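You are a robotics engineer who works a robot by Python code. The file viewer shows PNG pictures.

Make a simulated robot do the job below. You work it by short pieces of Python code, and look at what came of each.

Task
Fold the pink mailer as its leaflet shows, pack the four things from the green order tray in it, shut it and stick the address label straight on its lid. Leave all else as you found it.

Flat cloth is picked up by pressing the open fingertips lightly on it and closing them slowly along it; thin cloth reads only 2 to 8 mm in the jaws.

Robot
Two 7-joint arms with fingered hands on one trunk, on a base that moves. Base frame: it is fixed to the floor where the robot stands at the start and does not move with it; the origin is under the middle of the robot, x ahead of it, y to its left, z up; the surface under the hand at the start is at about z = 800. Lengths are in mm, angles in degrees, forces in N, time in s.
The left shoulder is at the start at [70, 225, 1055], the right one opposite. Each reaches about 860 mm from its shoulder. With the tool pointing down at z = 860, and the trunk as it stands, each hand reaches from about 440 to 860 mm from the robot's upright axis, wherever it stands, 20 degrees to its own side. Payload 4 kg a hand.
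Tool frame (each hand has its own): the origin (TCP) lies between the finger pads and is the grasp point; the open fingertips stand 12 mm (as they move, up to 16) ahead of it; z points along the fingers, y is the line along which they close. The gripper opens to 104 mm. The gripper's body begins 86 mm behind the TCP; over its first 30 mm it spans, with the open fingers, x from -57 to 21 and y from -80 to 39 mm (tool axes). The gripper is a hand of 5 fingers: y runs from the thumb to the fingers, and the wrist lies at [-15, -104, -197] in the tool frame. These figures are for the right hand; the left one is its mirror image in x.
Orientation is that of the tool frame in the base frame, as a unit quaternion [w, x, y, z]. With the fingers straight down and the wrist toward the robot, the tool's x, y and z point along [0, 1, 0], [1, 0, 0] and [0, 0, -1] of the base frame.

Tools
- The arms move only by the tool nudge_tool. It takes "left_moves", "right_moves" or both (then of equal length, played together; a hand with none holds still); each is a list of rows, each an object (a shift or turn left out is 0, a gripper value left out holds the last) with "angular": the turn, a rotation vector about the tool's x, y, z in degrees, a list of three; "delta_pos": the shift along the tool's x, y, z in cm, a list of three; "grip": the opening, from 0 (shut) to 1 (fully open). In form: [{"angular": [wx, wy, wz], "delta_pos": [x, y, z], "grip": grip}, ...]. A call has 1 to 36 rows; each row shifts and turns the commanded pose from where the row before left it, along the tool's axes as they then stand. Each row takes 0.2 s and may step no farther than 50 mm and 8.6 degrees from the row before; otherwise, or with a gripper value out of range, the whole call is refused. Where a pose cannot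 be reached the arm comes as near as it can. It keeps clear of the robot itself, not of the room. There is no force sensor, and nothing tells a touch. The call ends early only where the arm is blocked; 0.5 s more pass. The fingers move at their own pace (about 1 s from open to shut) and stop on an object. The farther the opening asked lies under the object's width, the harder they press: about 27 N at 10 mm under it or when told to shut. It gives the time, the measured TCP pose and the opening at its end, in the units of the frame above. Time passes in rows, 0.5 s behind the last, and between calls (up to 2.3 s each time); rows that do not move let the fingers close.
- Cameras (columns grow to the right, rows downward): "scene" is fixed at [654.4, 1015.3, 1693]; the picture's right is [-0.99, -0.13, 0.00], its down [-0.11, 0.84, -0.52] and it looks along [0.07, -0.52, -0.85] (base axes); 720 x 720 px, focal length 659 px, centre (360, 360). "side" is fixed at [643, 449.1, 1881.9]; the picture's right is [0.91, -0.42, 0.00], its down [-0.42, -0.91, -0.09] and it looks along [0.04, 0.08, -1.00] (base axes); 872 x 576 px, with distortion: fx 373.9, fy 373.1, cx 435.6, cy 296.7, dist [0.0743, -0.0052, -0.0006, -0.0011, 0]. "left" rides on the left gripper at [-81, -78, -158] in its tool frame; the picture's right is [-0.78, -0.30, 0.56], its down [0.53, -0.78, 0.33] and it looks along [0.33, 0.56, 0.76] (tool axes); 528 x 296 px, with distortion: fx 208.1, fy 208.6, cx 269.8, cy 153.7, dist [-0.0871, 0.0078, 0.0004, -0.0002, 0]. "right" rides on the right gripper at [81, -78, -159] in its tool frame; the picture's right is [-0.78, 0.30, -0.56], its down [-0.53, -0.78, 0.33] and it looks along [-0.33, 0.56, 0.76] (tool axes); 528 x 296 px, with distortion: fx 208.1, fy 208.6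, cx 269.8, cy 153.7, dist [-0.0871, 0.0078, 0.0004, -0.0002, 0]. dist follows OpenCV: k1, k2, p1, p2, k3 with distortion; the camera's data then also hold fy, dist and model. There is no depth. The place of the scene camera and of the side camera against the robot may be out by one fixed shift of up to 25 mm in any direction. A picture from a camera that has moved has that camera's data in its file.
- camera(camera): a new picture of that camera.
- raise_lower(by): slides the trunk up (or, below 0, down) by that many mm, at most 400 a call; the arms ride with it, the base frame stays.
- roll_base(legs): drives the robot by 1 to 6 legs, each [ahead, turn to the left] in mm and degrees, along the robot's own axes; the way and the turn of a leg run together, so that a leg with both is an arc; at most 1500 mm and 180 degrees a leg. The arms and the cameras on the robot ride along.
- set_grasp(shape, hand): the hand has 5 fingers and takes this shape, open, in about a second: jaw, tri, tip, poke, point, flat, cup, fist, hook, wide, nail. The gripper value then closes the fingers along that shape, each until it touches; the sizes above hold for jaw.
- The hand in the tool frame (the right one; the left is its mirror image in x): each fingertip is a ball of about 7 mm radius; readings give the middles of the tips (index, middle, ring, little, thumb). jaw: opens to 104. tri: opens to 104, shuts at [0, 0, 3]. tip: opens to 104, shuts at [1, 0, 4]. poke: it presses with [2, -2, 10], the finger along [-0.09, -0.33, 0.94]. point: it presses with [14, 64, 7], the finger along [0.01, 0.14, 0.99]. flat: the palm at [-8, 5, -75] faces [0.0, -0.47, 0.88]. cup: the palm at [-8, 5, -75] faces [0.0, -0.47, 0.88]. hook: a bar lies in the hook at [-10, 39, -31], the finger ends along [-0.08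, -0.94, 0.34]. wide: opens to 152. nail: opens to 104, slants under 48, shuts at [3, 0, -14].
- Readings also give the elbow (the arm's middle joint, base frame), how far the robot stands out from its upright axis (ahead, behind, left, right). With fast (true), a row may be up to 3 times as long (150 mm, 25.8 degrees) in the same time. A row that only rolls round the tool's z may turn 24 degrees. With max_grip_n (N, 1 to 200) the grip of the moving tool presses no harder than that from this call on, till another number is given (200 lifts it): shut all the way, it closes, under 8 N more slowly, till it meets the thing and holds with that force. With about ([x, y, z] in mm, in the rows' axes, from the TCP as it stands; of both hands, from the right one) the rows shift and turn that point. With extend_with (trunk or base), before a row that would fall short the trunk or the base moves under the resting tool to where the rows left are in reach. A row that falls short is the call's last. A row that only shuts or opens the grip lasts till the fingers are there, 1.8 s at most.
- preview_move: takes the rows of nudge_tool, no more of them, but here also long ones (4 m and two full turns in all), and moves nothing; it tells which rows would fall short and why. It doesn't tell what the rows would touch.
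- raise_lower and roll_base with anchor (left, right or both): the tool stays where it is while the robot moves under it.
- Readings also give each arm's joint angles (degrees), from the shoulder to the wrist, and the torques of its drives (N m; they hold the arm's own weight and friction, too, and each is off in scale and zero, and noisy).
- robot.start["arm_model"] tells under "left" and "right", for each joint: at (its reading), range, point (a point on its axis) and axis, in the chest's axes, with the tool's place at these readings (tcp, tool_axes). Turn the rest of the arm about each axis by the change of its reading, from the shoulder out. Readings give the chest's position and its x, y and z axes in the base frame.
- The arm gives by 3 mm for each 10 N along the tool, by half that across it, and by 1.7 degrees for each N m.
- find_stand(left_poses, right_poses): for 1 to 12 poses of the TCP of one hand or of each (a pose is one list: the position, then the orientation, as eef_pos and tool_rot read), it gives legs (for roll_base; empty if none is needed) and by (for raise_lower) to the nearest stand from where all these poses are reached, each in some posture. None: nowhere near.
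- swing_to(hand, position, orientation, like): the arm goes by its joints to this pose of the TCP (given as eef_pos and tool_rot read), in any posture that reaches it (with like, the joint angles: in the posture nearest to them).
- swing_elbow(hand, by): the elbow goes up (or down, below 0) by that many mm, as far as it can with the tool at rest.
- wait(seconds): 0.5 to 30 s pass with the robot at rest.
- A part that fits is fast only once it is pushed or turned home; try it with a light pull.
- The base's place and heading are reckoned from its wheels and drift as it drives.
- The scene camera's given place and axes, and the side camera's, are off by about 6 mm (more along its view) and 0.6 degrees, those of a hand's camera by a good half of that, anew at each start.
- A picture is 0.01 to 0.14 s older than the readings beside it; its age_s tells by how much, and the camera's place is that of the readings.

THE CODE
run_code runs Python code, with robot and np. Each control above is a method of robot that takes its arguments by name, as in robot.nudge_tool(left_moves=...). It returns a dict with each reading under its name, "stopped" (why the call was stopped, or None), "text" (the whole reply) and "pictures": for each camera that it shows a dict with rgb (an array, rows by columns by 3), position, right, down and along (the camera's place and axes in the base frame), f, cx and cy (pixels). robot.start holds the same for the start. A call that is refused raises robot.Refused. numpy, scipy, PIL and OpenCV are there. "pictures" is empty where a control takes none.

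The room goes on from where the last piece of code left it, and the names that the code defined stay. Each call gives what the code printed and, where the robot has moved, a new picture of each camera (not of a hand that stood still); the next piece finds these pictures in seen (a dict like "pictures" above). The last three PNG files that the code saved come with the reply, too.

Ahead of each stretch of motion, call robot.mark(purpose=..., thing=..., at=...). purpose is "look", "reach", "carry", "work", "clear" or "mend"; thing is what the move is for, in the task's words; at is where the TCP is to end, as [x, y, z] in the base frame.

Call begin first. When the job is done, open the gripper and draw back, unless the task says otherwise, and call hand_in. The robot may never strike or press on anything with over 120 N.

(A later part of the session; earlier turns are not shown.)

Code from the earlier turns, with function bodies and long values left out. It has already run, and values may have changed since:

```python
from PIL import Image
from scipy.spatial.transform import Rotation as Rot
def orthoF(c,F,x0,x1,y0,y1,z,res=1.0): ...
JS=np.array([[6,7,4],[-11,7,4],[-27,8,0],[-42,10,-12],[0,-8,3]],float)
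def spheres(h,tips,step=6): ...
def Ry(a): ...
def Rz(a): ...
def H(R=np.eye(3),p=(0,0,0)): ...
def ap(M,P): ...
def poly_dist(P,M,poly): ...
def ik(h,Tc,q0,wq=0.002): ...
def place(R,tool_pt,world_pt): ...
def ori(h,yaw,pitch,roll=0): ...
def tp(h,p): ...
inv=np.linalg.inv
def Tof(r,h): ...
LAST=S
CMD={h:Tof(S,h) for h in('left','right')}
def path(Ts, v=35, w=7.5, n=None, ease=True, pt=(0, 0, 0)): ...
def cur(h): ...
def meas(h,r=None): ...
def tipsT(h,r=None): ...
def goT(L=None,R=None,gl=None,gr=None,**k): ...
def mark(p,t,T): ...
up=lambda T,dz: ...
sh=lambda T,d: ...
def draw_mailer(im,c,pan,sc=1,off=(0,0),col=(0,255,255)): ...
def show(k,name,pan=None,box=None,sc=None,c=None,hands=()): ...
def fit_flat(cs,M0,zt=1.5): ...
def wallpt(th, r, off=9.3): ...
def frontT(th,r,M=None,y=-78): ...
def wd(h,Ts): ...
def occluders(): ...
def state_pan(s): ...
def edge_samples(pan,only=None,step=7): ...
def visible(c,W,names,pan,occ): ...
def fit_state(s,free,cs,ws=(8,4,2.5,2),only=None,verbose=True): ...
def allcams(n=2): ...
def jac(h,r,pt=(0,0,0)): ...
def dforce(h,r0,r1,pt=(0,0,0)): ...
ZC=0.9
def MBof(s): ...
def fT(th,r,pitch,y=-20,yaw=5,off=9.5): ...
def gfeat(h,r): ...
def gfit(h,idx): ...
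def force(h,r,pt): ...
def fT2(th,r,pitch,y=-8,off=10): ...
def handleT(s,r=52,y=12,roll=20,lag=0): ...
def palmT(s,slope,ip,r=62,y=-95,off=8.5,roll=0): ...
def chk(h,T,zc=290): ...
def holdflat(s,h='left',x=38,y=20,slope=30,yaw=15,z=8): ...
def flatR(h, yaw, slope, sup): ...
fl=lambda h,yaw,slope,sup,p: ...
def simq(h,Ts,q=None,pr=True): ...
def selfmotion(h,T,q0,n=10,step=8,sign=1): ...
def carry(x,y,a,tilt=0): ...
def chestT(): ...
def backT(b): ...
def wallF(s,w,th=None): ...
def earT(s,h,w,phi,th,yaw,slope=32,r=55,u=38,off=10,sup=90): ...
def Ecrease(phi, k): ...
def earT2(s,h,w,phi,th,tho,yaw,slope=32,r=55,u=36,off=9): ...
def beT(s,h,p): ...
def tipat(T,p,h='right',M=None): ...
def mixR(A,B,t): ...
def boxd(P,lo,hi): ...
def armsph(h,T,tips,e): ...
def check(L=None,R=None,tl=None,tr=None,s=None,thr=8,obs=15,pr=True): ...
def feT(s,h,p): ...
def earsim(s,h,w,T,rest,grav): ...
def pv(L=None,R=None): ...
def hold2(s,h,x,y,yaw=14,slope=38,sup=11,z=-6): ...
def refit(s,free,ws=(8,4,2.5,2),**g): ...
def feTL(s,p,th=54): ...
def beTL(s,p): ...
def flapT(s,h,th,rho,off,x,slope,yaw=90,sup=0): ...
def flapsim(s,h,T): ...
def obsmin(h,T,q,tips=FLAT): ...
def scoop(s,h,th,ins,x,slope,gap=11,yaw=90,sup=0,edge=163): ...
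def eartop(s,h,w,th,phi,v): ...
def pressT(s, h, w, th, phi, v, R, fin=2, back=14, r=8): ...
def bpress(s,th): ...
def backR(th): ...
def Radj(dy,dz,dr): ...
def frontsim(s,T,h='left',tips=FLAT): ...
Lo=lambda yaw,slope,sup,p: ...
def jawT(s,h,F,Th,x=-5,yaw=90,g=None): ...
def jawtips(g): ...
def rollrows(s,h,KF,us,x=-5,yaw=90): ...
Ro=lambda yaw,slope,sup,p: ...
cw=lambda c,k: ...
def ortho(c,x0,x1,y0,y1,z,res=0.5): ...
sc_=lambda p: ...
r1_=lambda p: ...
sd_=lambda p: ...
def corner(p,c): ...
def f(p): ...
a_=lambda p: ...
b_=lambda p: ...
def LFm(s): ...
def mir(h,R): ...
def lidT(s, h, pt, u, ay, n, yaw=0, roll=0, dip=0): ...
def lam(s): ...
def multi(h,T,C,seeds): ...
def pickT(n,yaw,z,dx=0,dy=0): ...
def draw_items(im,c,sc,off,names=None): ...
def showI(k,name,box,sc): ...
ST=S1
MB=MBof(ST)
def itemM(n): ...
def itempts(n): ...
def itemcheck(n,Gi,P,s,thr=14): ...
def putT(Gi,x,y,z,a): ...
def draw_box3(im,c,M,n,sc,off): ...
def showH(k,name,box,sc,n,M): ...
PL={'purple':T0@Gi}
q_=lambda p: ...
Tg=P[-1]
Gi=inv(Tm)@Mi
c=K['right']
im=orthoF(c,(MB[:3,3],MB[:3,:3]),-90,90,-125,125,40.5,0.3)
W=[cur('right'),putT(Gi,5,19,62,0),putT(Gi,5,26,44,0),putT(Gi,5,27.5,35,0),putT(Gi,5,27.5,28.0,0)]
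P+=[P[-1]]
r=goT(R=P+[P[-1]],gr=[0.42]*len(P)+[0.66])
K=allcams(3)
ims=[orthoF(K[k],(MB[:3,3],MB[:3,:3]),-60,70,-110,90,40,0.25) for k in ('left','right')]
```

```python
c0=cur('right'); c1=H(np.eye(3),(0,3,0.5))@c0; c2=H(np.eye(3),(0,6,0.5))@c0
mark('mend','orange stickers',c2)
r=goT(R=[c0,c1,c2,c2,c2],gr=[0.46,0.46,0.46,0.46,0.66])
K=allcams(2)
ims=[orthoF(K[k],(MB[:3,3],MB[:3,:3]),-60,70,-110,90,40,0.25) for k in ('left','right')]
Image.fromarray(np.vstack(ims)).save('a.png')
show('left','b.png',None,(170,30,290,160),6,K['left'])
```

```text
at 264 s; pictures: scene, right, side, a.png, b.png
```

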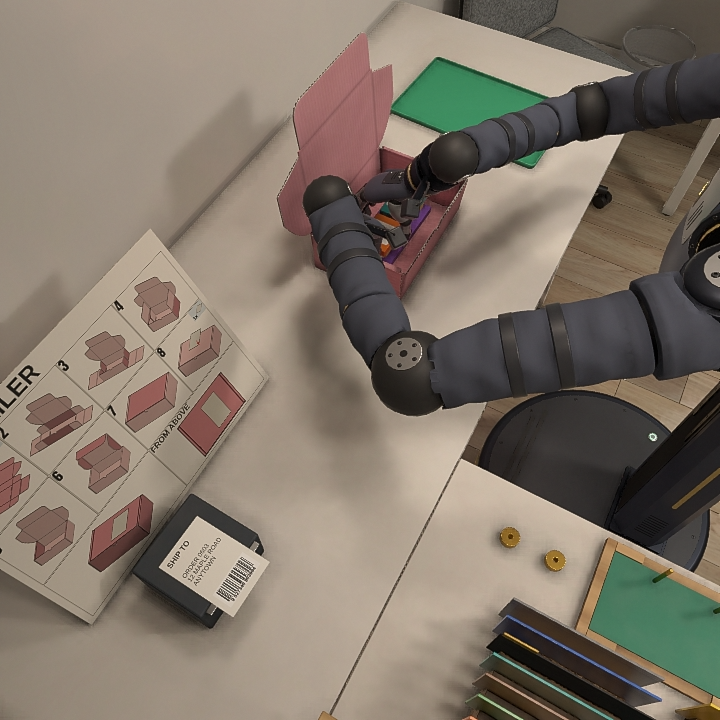

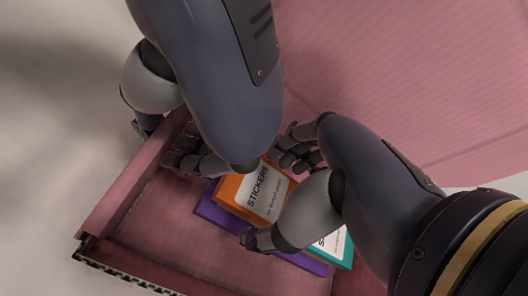

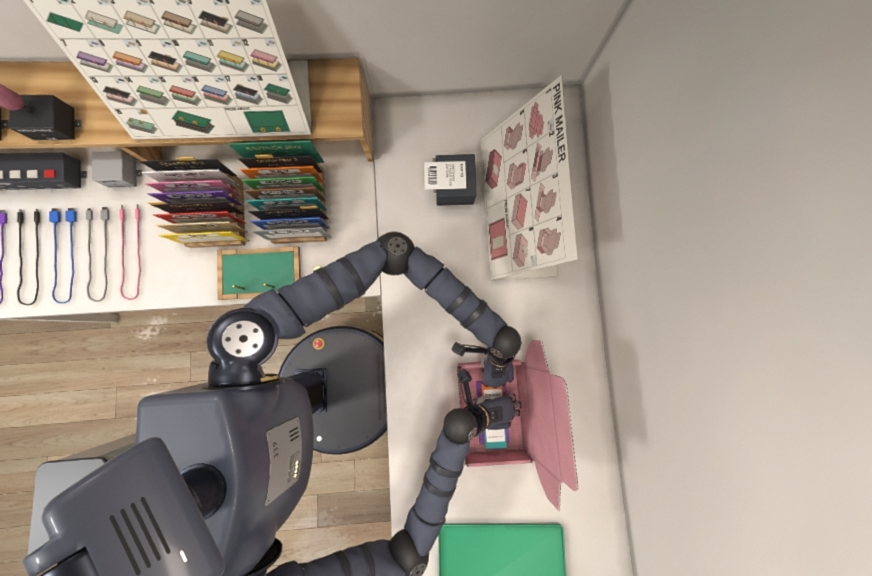

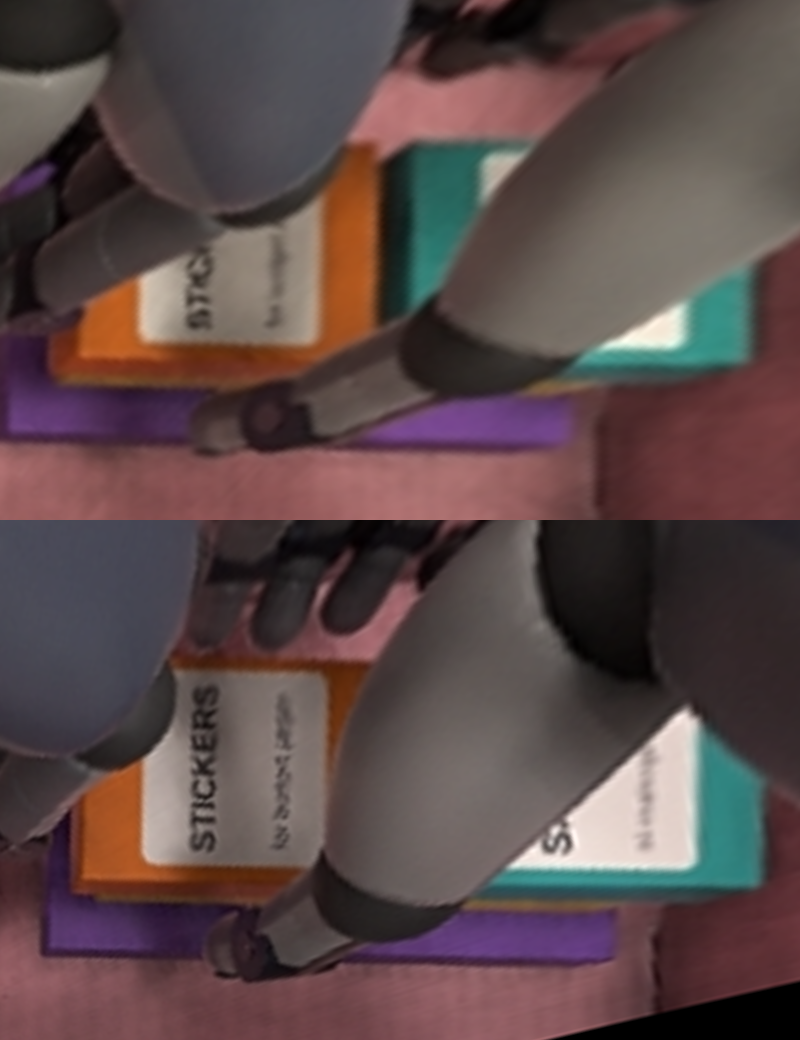

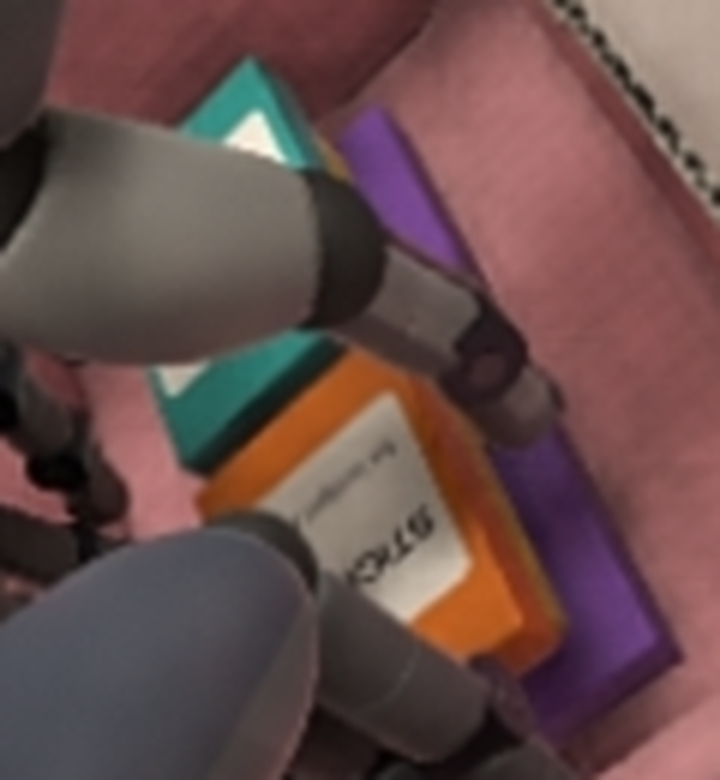

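```python
ST=fit_state(ST,['x','y','a','back','front','lid','dustL','dustR','tuck'],list(K.values()),ws=(4,2.5,2)); MB=MBof(ST)
def shakeR(h,yaw,dip=0): # handshake: tool x up, pointing at yaw (0 ahead, 90 inward), dip down
    R=Rz(yaw)@Ry(dip)@np.array([[0,0,1],[0,-1,0],[1,0,0]],float); return mir(h,R)
def dustP(s,h,phi,de,u,w,off):
    d=np.radians(de); sy=1 if h=='left' else -1
    return ap(LFm(dict(s,lid=phi)),(u,sy*(114.6+w*np.cos(d)+off*np.sin(d)),w*np.sin(d)-off*np.cos(d)))
def dustT(s,h,phi,de,u,w,off,yaw,g=0.9,dip=0): return place(MBof(s)[:3,:3]@shakeR(h,yaw,dip),tp(h,jawtips(g)[0]),dustP(s,h,phi,de,u,w,off))
def dustsim(s,h,T,g,phi):
    sp,tag=spheres(h,jawtips(g)); Q=ap(inv(LFm(dict(s,lid=phi)))@T,sp[:,:3]); sy=1 if h=='left' else -1; a=sy*Q[:,1]-114.6; rr=np.hypot(a,Q[:,2]); rad=sp[:,3]+0.8
    wm=np.interp(Q[:,0],[3,6,20,40,72,130,153],[0,15,35,50,69,69,0],left=-99,right=-99); ex=np.maximum(rr-wm,0); ok=(ex<rad)&np.array([t[0] in 'IMRL' for t in tag])
    if not ok.any(): return None
    ph=(np.degrees(np.arctan2(Q[:,2],a))+np.degrees(np.sqrt(np.maximum(rad**2-ex**2,0))/np.maximum(np.minimum(rr,wm),1)))[ok]; i=ph.argmax(); return round(ph[i]),str(tag[ok][i]),'u',round(Q[ok][i,0]),'w',round(rr[ok][i])
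c0=cur('right'); g=0.9
A0=dustT(ST,'right',0,0,72,88,26,60); A1=dustT(ST,'right',0,0,72,56,19,60)
W=[c0,H(np.eye(3),(0,-10,35))@c0,H(np.eye(3),(-10,-50,85))@c0,place(mixR(c0,A0,0.55)[:3,:3] if mixR(c0,A0,0.55).shape==(4,4) else mixR(c0,A0,0.55),(0,0,0),ap(MB,(-15,-150,160))),H(np.eye(3),(-55,-22,3))@A0,A0,A1]
P=path(W,v=38); G=[0.66]*4+[g]*(len(P)-4); print(len(P))
check(R=P,tr=[jawtips(x) for x in G],s=ST,thr=14)
for phi,de in [(0,0),(10,14),(18,28),(19,45),(17,65),(12,85),(8,100)]:
    T=dustT(ST,'right',phi,de,72,54,float(np.interp(de,[0,30,60],[15,9,9])),60); print(phi,de,ap(inv(MB)@T,jawtips(g)[0]).round(),[dustsim(ST,'right',T,g,p) for p in (phi-8,phi,phi+8)])
```

```text
{'x': (290.0, 0.2), 'y': (-30.6, 0.1), 'a': (-0.2, 0.1), 'back': (83.6, 0.3), 'front': (86.5, 0.2), 'lid': (0.7, 0.5), 'dustL': (2.3, 0.5), 'dustR': (1.2, 0.4), 'tuck': (-1.1, 0.5)} n [391, 571, 234, 104] med 0.29
19
0  LR cam/cam:20
17  r:dustR/I2:12
18  r:dustR/I2:-3
end q {'left': [68, 34, -78, 80, 92, -68, -51], 'right': [13, 27, -21, 97, 37, -9, 83]}
0 0 [ 113. -169.  147.] [(17, 'I2', 'u', 70, 'w', 72), (10, 'I2', 'u', 71, 'w', 77), (4, 'I2', 'u', 71, 'w', 77)]
10 14 [  85. -170.  149.] [(27, 'I2', 'u', 71, 'w', 71), (21, 'I2', 'u', 74, 'w', 75), (14, 'I2', 'u', 76, 'w', 73)]
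18 28 [  59. -167.  145.] [(37, 'I3', 'u', 70, 'w', 67), (32, 'I2', 'u', 75, 'w', 70), (26, 'I2', 'u', 81, 'w', 73)]
19 45 [  44. -159.  141.] [(50, 'I3', 'u', 67, 'w', 61), (47, 'M3', 'u', 55, 'w', 56), (41, 'R3', 'u', 44, 'w', 59)]
17 65 [  33. -146.  140.] [(68, 'I3', 'u', 65, 'w', 63), (66, 'M3', 'u', 55, 'w', 57), (62, 'M3', 'u', 61, 'w', 50)]
12 85 [  31. -128.  144.] [(85, 'I3', 'u', 64, 'w', 64), (85, 'M3', 'u', 55, 'w', 56), (84, 'M3', 'u', 62, 'w', 48)]
8 100 [  34. -114.  148.] [(97, 'I3', 'u', 64, 'w', 64), (100, 'M3', 'u', 55, 'w', 55), (101, 'M3', 'u', 62, 'w', 47)]
at 264 s; pictures: none, as the robot has not moved
```

```python
YW,DP=70,20
A0=dustT(ST,'right',0,0,74,88,26,YW,dip=DP); A1=dustT(ST,'right',0,0,74,56,19,YW,dip=DP)
W=[c0,H(np.eye(3),(0,-10,35))@c0,H(np.eye(3),(-10,-50,85))@c0,place(mixR(c0,A0,0.55)[:3,:3],(0,0,0),ap(MB,(-15,-150,160))),H(np.eye(3),(-55,-22,3))@A0,A0,A1]
P=path(W,v=38); G=[0.66]*4+[g]*(len(P)-4); print(len(P))
check(R=P,tr=[jawtips(x) for x in G],s=ST,thr=14); q=simq('right',P)
SW=[]
for phi,de,w in [(0,0,56),(10,14,55),(18,28,54),(19,45,52),(17,65,50),(12,85,49),(8,100,49)]:
    T=dustT(ST,'right',phi,de,74,w,float(np.interp(de,[0,30,60],[13,9,9])),YW,dip=DP); SW.append(T); print(phi,de,ap(inv(MB)@T,jawtips(g)[0]).round(),[dustsim(ST,'right',T,g,p) for p in (phi-8,phi,phi+8)])
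simq('right',SW,q); pv(R=P)
```

```text
16
0  LR cam/cam:20
15  r:dustR/I2:-1
end q {'left': [68, 34, -78, 80, 92, -68, -51], 'right': [22, 37, -24, 100, 54, -30, 67]}
   ([53, 9, -66, 91, 19, -89, 64], [64, -295, 190], 0)
   ([57, 15, -60, 101, 25, -97, 61], [71, -329, 210], 0)
   ([50, 27, -50, 113, 30, -90, 65], [33, -395, 196], 0)
   ([40, 39, -39, 119, 37, -77, 68], [-25, -454, 185], 0)
   ([27, 47, -28, 120, 44, -59, 70], [-85, -491, 181], 0)
   ([16, 51, -20, 115, 53, -40, 69], [-131, -507, 179], 0)
   ([12, 49, -19, 107, 65, -25, 63], [-142, -501, 167], 0)
   ([23, 39, -25, 98, 59, -29, 63], [-88, -460, 147], 0)
   ([22, 37, -24, 100, 54, -30, 67], [-89, -450, 138], 0)
0 0 [ 112. -171.  150.] [(16, 'I2', 'u', 81, 'w', 76), (8, 'I2', 'u', 82, 'w', 74), (-1, 'I2', 'u', 81, 'w', 75)]
10 14 [  83. -171.  151.] [(26, 'I2', 'u', 79, 'w', 72), (17, 'I2', 'u', 84, 'w', 76), (10, 'I2', 'u', 85, 'w', 75)]
18 28 [  59. -167.  147.] [(36, 'I3', 'u', 74, 'w', 66), (29, 'I2', 'u', 82, 'w', 69), (21, 'M3', 'u', 61, 'w', 58)]
19 45 [  45. -158.  143.] [(51, 'I3', 'u', 69, 'w', 59), (44, 'M3', 'u', 58, 'w', 60), (38, 'M3', 'u', 63, 'w', 55)]
17 65 [  36. -144.  143.] [(68, 'I3', 'u', 68, 'w', 59), (64, 'I3', 'u', 74, 'w', 51), (57, 'I3', 'u', 79, 'w', 43)]
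12 85 [  35. -128.  147.] [(85, 'I3', 'u', 67, 'w', 59), (84, 'I3', 'u', 74, 'w', 50), (82, 'I3', 'u', 80, 'w', 40)]
8 100 [  39. -115.  150.] [(97, 'I3', 'u', 66, 'w', 60), (99, 'I3', 'u', 74, 'w', 50), (101, 'I3', 'u', 80, 'w', 39)]
   ([21, 37, -24, 102, 53, -31, 68], [-94, -451, 137], 0)
   ([16, 39, -21, 108, 50, -31, 71], [-118, -458, 134], 0)
   ([11, 39, -19, 112, 47, -31, 73], [-140, -460, 128], 0)
   ([8, 38, -18, 115, 43, -32, 75], [-151, -455, 121], 0)
   ([7, 36, -18, 117, 40, -34, 76], [-156, -443, 112], 0)
   ([7, 33, -19, 118, 36, -36, 77], [-151, -429, 103], 0)
   ([8, 30, -19, 118, 34, -38, 78], [-144, -417, 97], 0)
   ([8, 30, -19, 118, 34, -38, 78], [-144, -417, 97], 0)
at 264 s; pictures: scene, side
```

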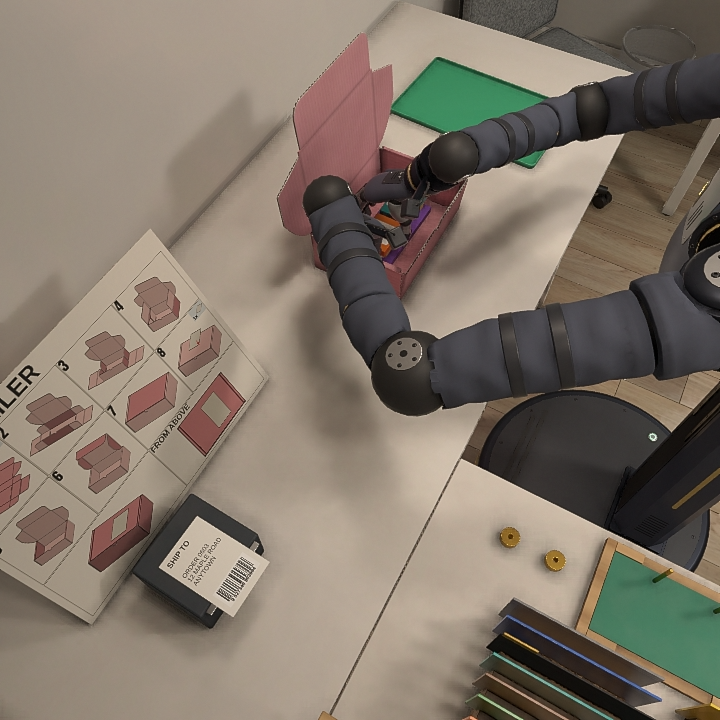

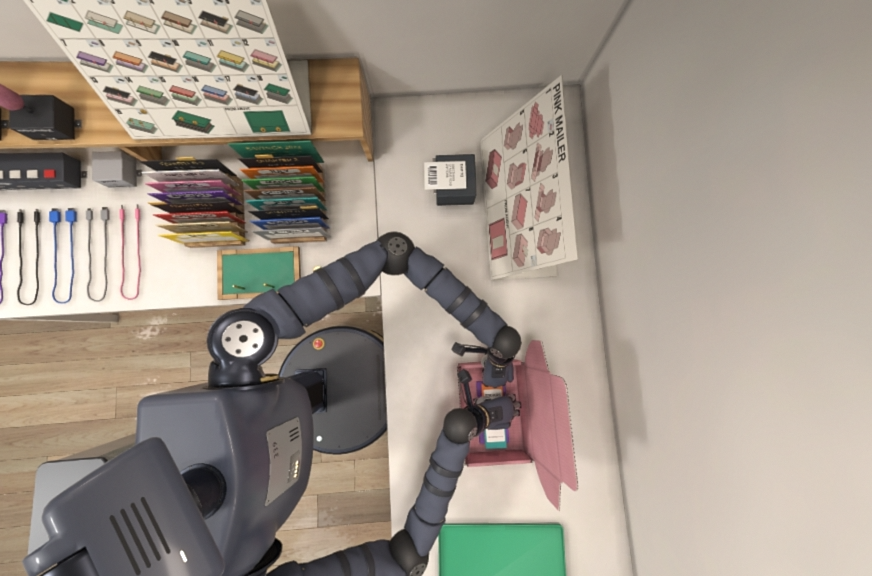

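```python
mark('reach','right dust flap of the lid',P[-1])
r=goT(R=P,gr=G)
P=path([cur('right')]+SW[1:4],v=14); print(len(P))
mark('work','right dust flap of the lid',P[-1])
r=goT(R=P)
K=allcams(1)
def multi_fit(s,free,guesses,ws=(10,8,6,4,2.5,2)):
    out=[fit_state(dict(s,**gs),free,list(K.values()),ws=ws) for gs in guesses]; return out
o=multi_fit(ST,['x','y','a','back','lid','dustR','tuck'],[dict(lid=19,dustR=45),dict(lid=10,dustR=52),dict(lid=27,dustR=38)])
```

```text
7
{'x': (285.8, 0.1), 'y': (-31.5, 0.2), 'a': (-1.7, 0.1), 'back': (91.2, 0.2), 'lid': (5.9, 0.3), 'dustR': (35.9, 0.3), 'tuck': (0.8, 0.4)} n [448, 621, 326, 441] med 0.27
{'x': (285.8, 0.1), 'y': (-31.5, 0.2), 'a': (-1.7, 0.1), 'back': (91.2, 0.2), 'lid': (5.9, 0.3), 'dustR': (35.8, 0.3), 'tuck': (0.8, 0.4)} n [448, 622, 326, 442] med 0.26
{'x': (285.8, 0.1), 'y': (-30.1, 0.2), 'a': (-1.6, 0.1), 'back': (91.1, 0.2), 'lid': (15.2, 0.3), 'dustR': (27.9, 0.5), 'tuck': (-4.1, 0.6)} n [339, 593, 307, 326] med 0.41
at 270 s; pictures: scene, right, side
```

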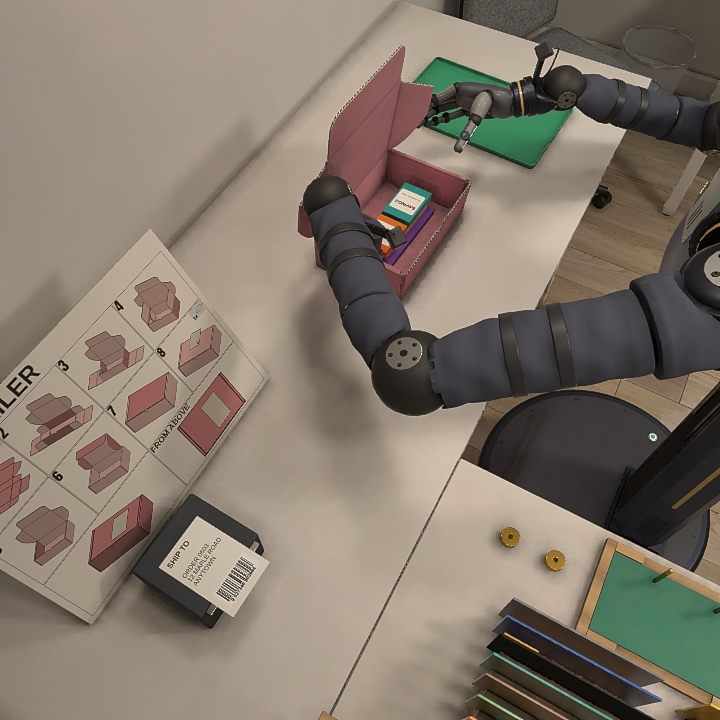

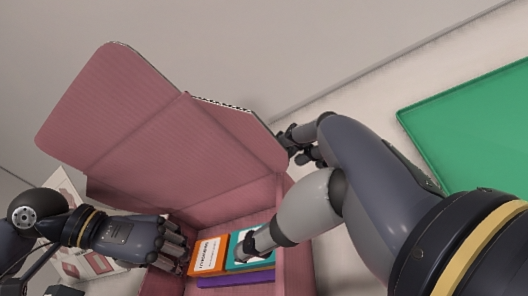

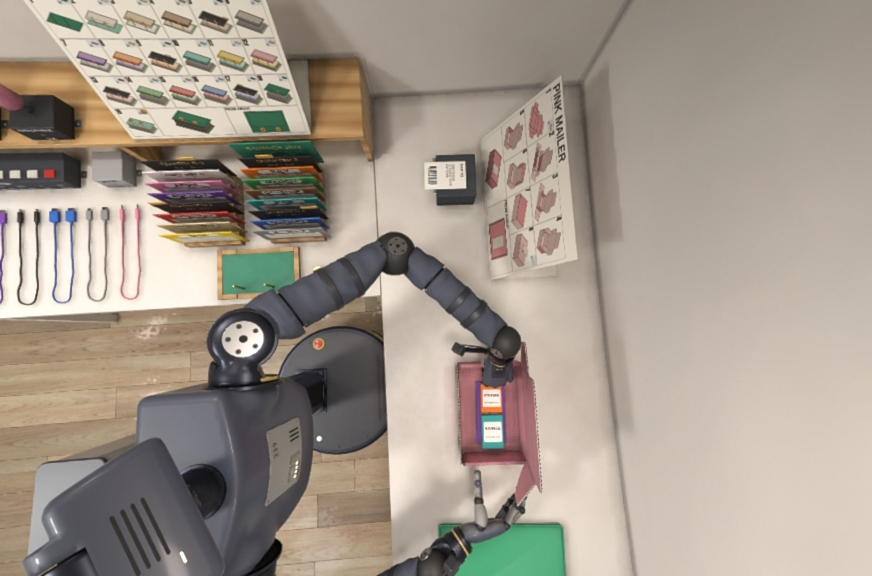

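```python
S1=o[1]; print(dustsim(S1,'right',meas('right'),g,S1['lid']))
SW=[]
for bk,phi,de,w in [(91,6,50,53),(90.5,5,68,51),(89,4,86,50),(87.5,3,103,50)]:
    s=dict(S1,back=bk); T=dustT(s,'right',phi,de,76,w,9.5,YW,dip=DP); SW.append(T)
    print(phi,de,ap(inv(MBof(S1))@T,jawtips(g)[0]).round(),[dustsim(dict(S1,back=b),'right',T,g,p) for b,p in ((91,6),(bk,phi),(85,0))])
check(R=SW,tr=jawtips(g),s=dict(S1,dustR=0),thr=8)
print(ap(inv(MBof(S1)),tipsT('right')).round())
show('right','a.png',state_pan(S1),(0,0,400,296),2.6,K['right'])
```

```text
(35, 'I2', 'u', 80, 'w', 70)
6 50 [  37. -156.  149.] [(48, 'I3', 'u', 76, 'w', 54), (48, 'I3', 'u', 76, 'w', 54), (60, 'I3', 'u', 67, 'w', 71)]
5 68 [  30. -143.  150.] [(65, 'I3', 'u', 77, 'w', 50), (66, 'I3', 'u', 76, 'w', 52), (72, 'I3', 'u', 66, 'w', 70)]
4 86 [  30. -128.  151.] [(83, 'I3', 'u', 79, 'w', 43), (84, 'I3', 'u', 76, 'w', 51), (85, 'I3', 'u', 68, 'w', 66)]
3 103 [  34. -113.  154.] [(105, 'I3', 'u', 81, 'w', 37), (101, 'I3', 'u', 76, 'w', 51), (99, 'I3', 'u', 71, 'w', 61)]
end q {'left': [68, 34, -78, 80, 92, -68, -51], 'right': [6, 28, -18, 121, 30, -40, 79]}
[[  52. -157.  144.]
 [  51. -163.  128.]
 [  48. -171.  114.]
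 [  39. -191.  105.]
 [ -52. -126.  138.]]
at 270 s; pictures: a.png
```

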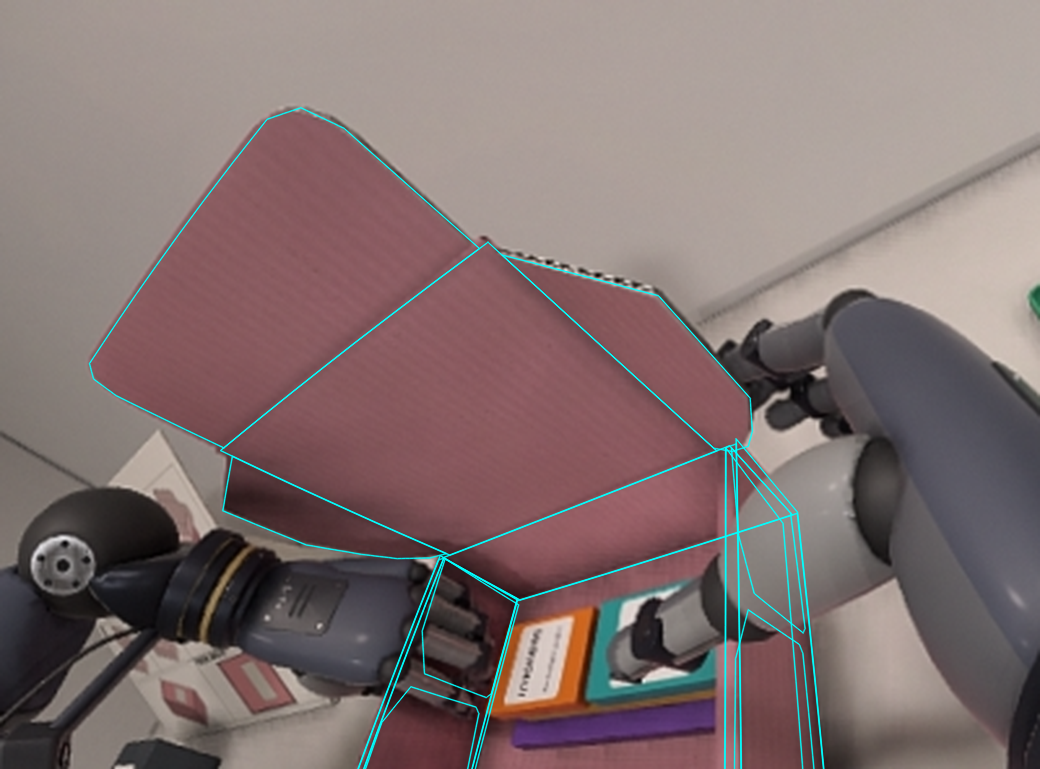

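```python
SW=[dustT(dict(S1,back=bk),'right',phi,de,77,w,9.5,YW,dip=DP) for bk,phi,de,w in [(91,6,50,52),(90,4.5,68,49),(88.5,3.5,86,49),(87,2.5,104,49)]]
P=path([cur('right')]+SW,v=12); print(len(P))
mark('work','right dust flap of the lid',P[-1])
r=goT(R=P)
K=allcams(1)
o=multi_fit(S1,['x','y','a','back','lid','dustR','tuck'],[dict(back=87,lid=2,dustR=100),dict(back=90,lid=5,dustR=100),dict(back=84,lid=0,dustR=98)])
show('right','a.png',state_pan(o[0]),(0,0,400,296),2.6,K['right'])
```

```text
7
{'x': (286.3, 0.1), 'y': (-26.3, 0.2), 'a': (-2.5, 0.0), 'back': (90.1, 0.3), 'lid': (1.8, 0.4), 'dustR': (93.5, 0.6), 'tuck': (-2.3, 0.5)} n [420, 629, 299, 339] med 0.43
{'x': (286.3, 0.1), 'y': (-26.5, 0.2), 'a': (-2.6, 0.0), 'back': (90.2, 0.3), 'lid': (1.6, 0.5), 'dustR': (93.8, 0.6), 'tuck': (-2.4, 0.5)} n [421, 630, 304, 336] med 0.42
{'x': (286.0, 0.1), 'y': (-30.4, 0.2), 'a': (-2.6, 0.1), 'back': (90.2, 0.3), 'lid': (-6.4, 0.5), 'dustR': (89.6, 1.1), 'tuck': (2.6, 0.8)} n [356, 577, 317, 274] med 0.41
at 272 s; pictures: scene, right, side, a.png
```

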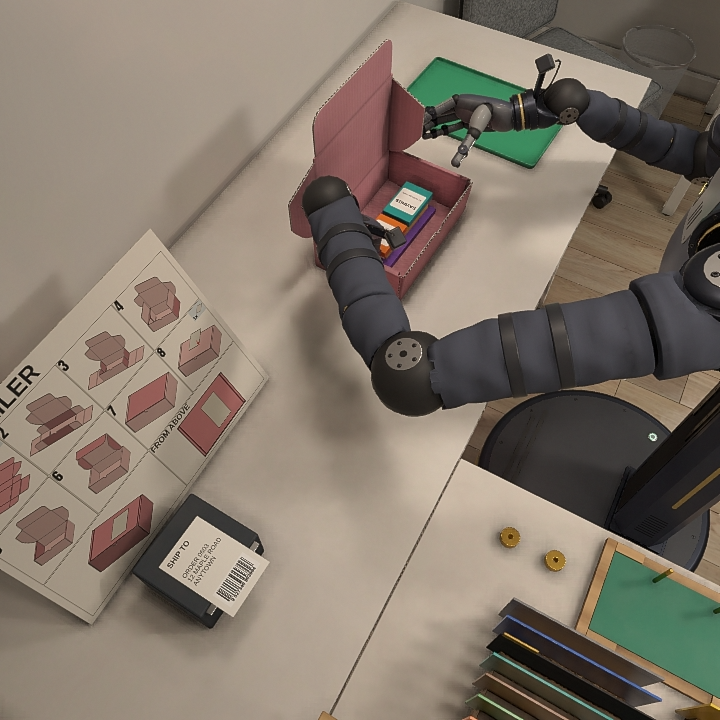

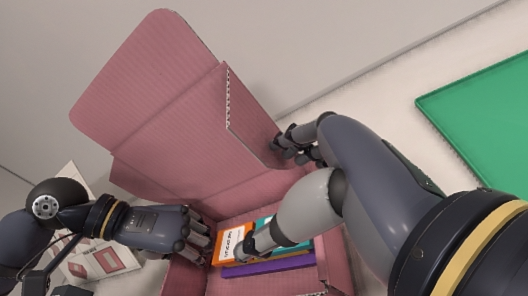

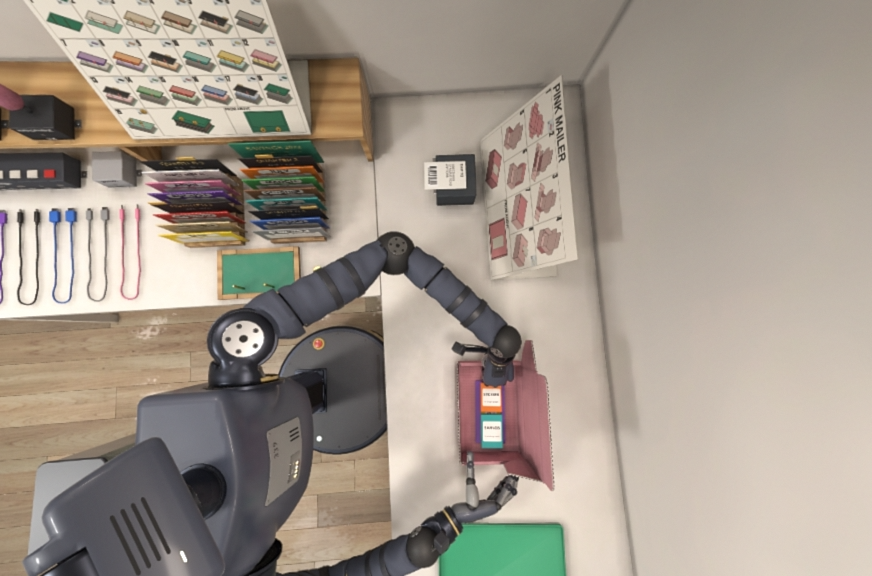

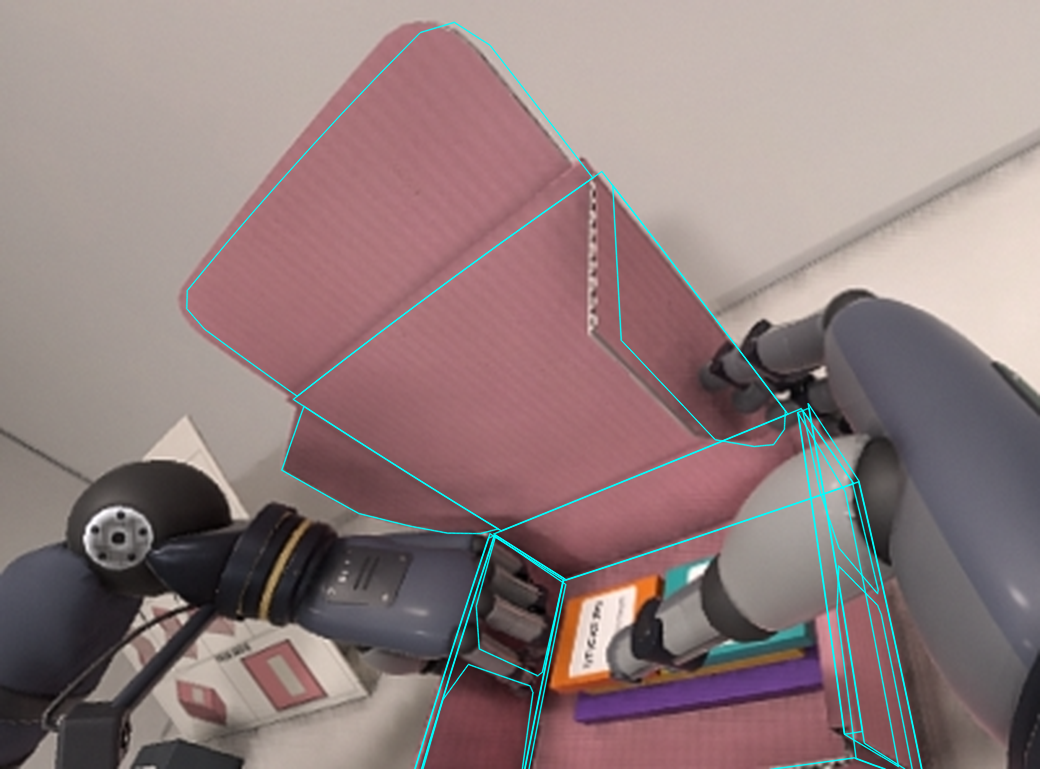

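```python
S1=fit_state(dict(o[0],roll=-2,z=ZC+4,pitch=0),['x','y','a','z','roll','pitch','back','lid','dustR','tuck'],list(K.values()),ws=(8,6,4,2.5,2))
S0=dict(S1,roll=0,pitch=0,z=ZC,back=88,lid=0,dustR=45,tuck=0)
def tuckT(s,h,tau,lead,w,ay,dip,off=0):
    t=np.radians(tau); return lidT(s,h,(0,0,3),159.8+w*np.cos(t)+off*np.sin(t),ay,w*np.sin(t)-off*np.cos(t),roll=tau+lead,dip=dip)
qR=np.array(LAST['right_joint angles'],float); print(qR)
for dip in (20,35):
  for lid in (0,-12):
    print('dip',dip,'lid',lid)
    P=[tuckT(dict(S0,lid=lid*tau/110),'right',tau,min(25,tau*0.4),46,90,dip) for tau in range(0,121,10)]
    q=qR; 
    for tau,T in zip(range(0,121,10),P):
        q,e,pts=ik('right',inv(chestT())@T,q)
        if tau in(0,60,90,100,110,120):
            sp,tag=spheres('right',JS); Q=ap(T,sp[:,:3]); pn=state_pan(dict(S0,lid=lid*tau/110)); d=poly_dist(Q,*pn['dustR'])-sp[:,3]; d2=poly_dist(Q,*pn['outR'])-sp[:,3]; d3=poly_dist(Q,*pn['lid'])-sp[:,3]
            print(tau,q.round(),round(e),'elbow',ap(chestT(),pts[3]).round(),'dust',tag[d.argmin()],round(d.min()),'wall',round(d2.min()),'lid',round(d3.min()),'zmin',round((Q[:,2]-sp[:,3]).min()))
```

```text
{'x': (285.7, 0.1), 'y': (-30.0, 0.2), 'a': (-2.8, 0.0), 'z': (4.3, 0.2), 'roll': (-1.5, 0.1), 'pitch': (0.4, 0.1), 'back': (91.2, 0.2), 'lid': (-0.3, 0.4), 'dustR': (97.3, 0.3), 'tuck': (0.4, 0.4)} n [444, 634, 332, 407] med 0.26
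[  5.6  28.4 -17.2 121.8  30.4 -40.8  79.1]
dip 20 lid 0
0 [ 47.  33. -29.  93.  77. -50.  56.] 0 elbow [  12. -431.  201.] dust L3 14 wall 164 lid 8 zmin 243
60 [ 25.   6.   2.  82. 125. -60. -79.] 0 elbow [ -46. -293.   92.] dust T1 19 wall 120 lid 22 zmin 122
90 [  34.    3.    6.   60.  131.  -89. -114.] 0 elbow [  -1. -277.  119.] dust T1 -5 wall 74 lid 23 zmin 77
100 [  39.    3.    5.   50.  130.  -99. -125.] 0 elbow [  20. -279.  138.] dust T1 -11 wall 69 lid 23 zmin 63
110 [  46.    4.    4.   38.  129. -109. -138.] 0 elbow [  46. -283.  164.] dust T1 -14 wall 69 lid 23 zmin 46
120 [  56.    8.  -20.   19.  144. -114. -158.] 17 elbow [  80. -299.  214.] dust T1 -14 wall 69 lid 16 zmin 33
dip 20 lid -12
0 [ 47.  33. -29.  93.  77. -50.  56.] 0 elbow [  12. -431.  201.] dust L3 14 wall 164 lid 8 zmin 243
60 [ 28.   7.   0.  81. 122. -56. -72.] 0 elbow [ -35. -299.   99.] dust T1 19 wall 126 lid 22 zmin 133
90 [  36.    3.    5.   58.  129.  -83. -106.] 0 elbow [   7. -278.  126.] dust T1 -5 wall 82 lid 23 zmin 85
100 [  41.    3.    6.   48.  130.  -92. -117.] 0 elbow [  28. -278.  145.] dust T1 -11 wall 73 lid 23 zmin 74
110 [  48.    4.    5.   34.  129. -102. -130.] 0 elbow [  54. -282.  175.] dust T1 -14 wall 69 lid 23 zmin 63
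120 [  61.    5.   -1.    7.  128. -114. -149.] 7 elbow [  94. -288.  240.] dust T1 -14 wall 69 lid 16 zmin 45
dip 35 lid 0
0 [ 54.  32. -31.  93.  67. -64.  58.] 0 elbow [  36. -423.  225.] dust L3 23 wall 172 lid 18 zmin 251
60 [ 39.  44. -55.  95.  44.  35.  22.] 0 elbow [ -40. -475.  195.] dust L3 33 wall 114 lid 27 zmin 128
90 [ 43.  34. -60.  71.  25.  70.  16.] 0 elbow [  -5. -428.  179.] dust T1 14 wall 32 lid 27 zmin 59
100 [ 45.  29. -60.  61.  20.  81.  13.] 0 elbow [  12. -404.  178.] dust T1 6 wall 29 lid 27 zmin 43
110 [ 49.  23. -60.  48.  16.  94.   9.] 0 elbow [  34. -374.  183.] dust T1 -4 wall 29 lid 27 zmin 26
120 [ 54.  16. -61.  29.  11. 108.   5.] 0 elbow [  62. -330.  197.] dust T1 -16 wall 30 lid 20 zmin 10
dip 35 lid -12
0 [ 54.  32. -31.  93.  67. -64.  58.] 0 elbow [  36. -423.  225.] dust L3 23 wall 172 lid 18 zmin 251
60 [ 45.  45. -60.  94.  52.  30.  22.] 0 elbow [ -26. -479.  213.] dust L3 33 wall 124 lid 27 zmin 145
90 [ 47.  36. -65.  72.  34.  62.  19.] 0 elbow [   4. -435.  196.] dust T1 14 wall 46 lid 27 zmin 74
100 [ 49.  31. -65.  62.  29.  73.  17.] 0 elbow [  20. -412.  193.] dust T1 6 wall 32 lid 27 zmin 56
110 [ 51.  25. -66.  50.  25.  85.  15.] 0 elbow [  38. -383.  194.] dust T1 -4 wall 29 lid 27 zmin 41
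120 [ 55.  17. -66.  32.  21.  99.  13.] 0 elbow [  62. -339.  201.] dust T1 -16 wall 29 lid 20 zmin 26
at 272 s; pictures: none, as the robot has not moved
```

```python
S0=dict(S1,roll=0,pitch=0,z=ZC,back=89,lid=0,dustR=45,tuck=0,y=-31,a=-2.2); MB=MBof(S0)
def tuckP(s,tau,w,y,off=0):
    t=np.radians(tau); return ap(LFm(s),(159.8+w*np.cos(t)+off*np.sin(t),y,w*np.sin(t)-off*np.cos(t)))
def topT(s,tau,p,w=53,y=0,h='right',yaw=0): return place(MBof(s)[:3,:3]@ori(h,yaw,p),(0,0,3),tuckP(s,tau,w,y))
c0=cur('right')
B1=dustT(dict(S1,back=90),'right',0,78,77,52,9.5,YW,dip=DP); B2=dustT(S0,'right',0,55,80,56,10,YW,dip=DP); B3=dustT(S0,'right',0,45,100,70,22,YW,dip=DP+5)
E=topT(S0,0,22); E0=E@H(np.eye(3),(0,0,-48))
Mid=place(mixR(B3,E,0.35)[:3,:3],(0,0,0),ap(MB,(-20,-165,255))); Mid2=place(mixR(B3,E,0.75)[:3,:3],(0,0,0),ap(MB,(25,-85,335)))
Pa=path([c0,B1,B2,B3],v=14,ease=False); Pb=path([B3,Mid,Mid2,E0,E],v=36)
P=Pa+Pb; G=[0.9]*(len(Pa)+3)+[0.5]*(len(Pb)-3); print(len(Pa),len(P))
check(R=P,tr=[jawtips(x) for x in G],s=S0,thr=12); q=simq('right',P)
F=[topT(dict(S0,lid=l),t,p) for l,t,p in [(0,0,22),(-2,20,36),(-5,45,52),(-7,70,64),(-8,95,73),(-8,118,80)]]
print([ap(inv(MB),T[:3,3]).round().tolist() for T in F])
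simq('right',F,q); check(R=F,tr=JS,s=[dict(S0,lid=l,tuck=t) for l,t in [(0,0),(-2,20),(-5,45),(-7,70),(-8,95),(-8,118)]],thr=10)
```

```text
6 18
0  r:dustR/M2:2
1  r:dustR/M2:-4
2  r:dustR/M3:-7
3  r:dustR/I3:-3
4  r:dustR/I3:6
6  r:dustR/I3:10
7  r:dustR/I3:11
end q {'left': [68, 34, -78, 80, 92, -68, -51], 'right': [75, 12, -61, 96, 19, -94, 62]}
   ([5, 29, -16, 123, 30, -42, 80], [-161, -413, 93], 0)
   ([6, 36, -14, 120, 39, -38, 77], [-157, -445, 113], 0)
   ([11, 41, -13, 124, 40, -48, 79], [-138, -471, 139], 0)
   ([34, 45, -21, 132, 39, -75, 77], [-59, -486, 192], 0)
   ([66, 29, -42, 119, 32, -98, 69], [70, -406, 271], 0)
   ([79, 11, -59, 98, 23, -100, 61], [120, -306, 329], 0)
   ([75, 12, -61, 96, 19, -94, 62], [114, -310, 306], 0)
[[86.0, 0.0, 294.0], [74.0, 0.0, 291.0], [64.0, 0.0, 280.0], [56.0, 0.0, 263.0], [52.0, -0.0, 240.0], [55.0, 0.0, 219.0]]
   ([75, 12, -61, 96, 19, -94, 62], [114, -310, 306], 0)
   ([72, 15, -68, 105, 4, -92, 69], [105, -329, 286], 0)
   ([67, 18, -77, 110, -17, -89, 78], [93, -343, 262], 0)
   ([64, 19, -85, 109, -36, -88, 86], [82, -348, 240], 0)
   ([60, 19, -90, 104, -50, -88, 93], [73, -346, 223], 0)
   ([58, 17, -94, 96, -60, -89, 101], [67, -339, 210], 0)
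   ([58, 17, -94, 96, -60, -89, 101], [67, -339, 210], 0)
0  r:tuck/I2:-5
1  r:tuck/I2:-3
2  r:tuck/I2:-1
3  r:tuck/I3:-1
4  r:tuck/I3:-1
5  r:tuck/I3:-2
end q {'left': [68, 34, -78, 80, 92, -68, -51], 'right': [49, 17, -82, 96, -67, -80, 96]}
at 272 s; pictures: none, as the robot has not moved
```

```python
E=topT(S0,0,17,w=55); E0=E@H(np.eye(3),(0,0,-42))
B3=dustT(S0,'right',0,45,100,72,26,YW,dip=DP+5)
Mid=place(mixR(B3,E,0.35)[:3,:3],(0,0,0),ap(MB,(-25,-170,255))); Mid2=place(mixR(B3,E,0.75)[:3,:3],(0,0,0),ap(MB,(25,-85,335)))
Pa=path([c0,B1,B2,B3],v=14,ease=False); Pb=path([B3,Mid,Mid2,E0,E],v=36)
P=Pa+Pb; G=[0.9]*(len(Pa)+3)+[0.5]*(len(Pb)-3); print(len(Pa),len(P))
check(R=P[5:],tr=[jawtips(x) for x in G[5:]],s=S0,thr=12)
mark('reach','tuck flap of the lid',E)
r=goT(R=P,gr=G)
K=allcams(1)
o=multi_fit(S0,['x','y','a','back','lid','dustR','tuck'],[dict(),dict(back=85,lid=0,dustR=50)])
S1=o[0]
show('right','a.png',state_pan(S1),(0,0,528,296),2,K['right'])
show('scene','b.png',state_pan(S1),(260,0,520,320),3,K['scene'])
print(ap(inv(LFm(S1)),tipsT('right')).round(1),(meas('right')[:3,3]-cur('right')[:3,3]).round(1))
```

```text
7 19
0  r:dustR/I3:11
end q {'left': [68, 34, -78, 80, 92, -68, -51], 'right': [78, 11, -61, 92, 25, -95, 61]}
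{'x': (285.6, 0.1), 'y': (-31.1, 0.1), 'a': (-1.9, 0.1), 'back': (91.4, 0.2), 'lid': (-0.7, 0.3), 'dustR': (48.9, 0.8), 'tuck': (-0.6, 0.4)} n [427, 402, 333, 328] med 0.29
{'x': (285.6, 0.1), 'y': (-31.2, 0.1), 'a': (-1.9, 0.0), 'back': (91.4, 0.2), 'lid': (-0.9, 0.3), 'dustR': (49.3, 0.8), 'tuck': (-23.7, 0.9)} n [426, 387, 331, 317] med 0.29
[[224.2   2.8 -39.2]
 [224.1 -13.8 -38.9]
 [227.  -29.3 -38.7]
 [239.7 -44.3 -36.2]
 [206.6  -1.9  25.4]] [-2.8 -1.8  1. ]
at 277 s; pictures: scene, right, side, a.png, b.png
```

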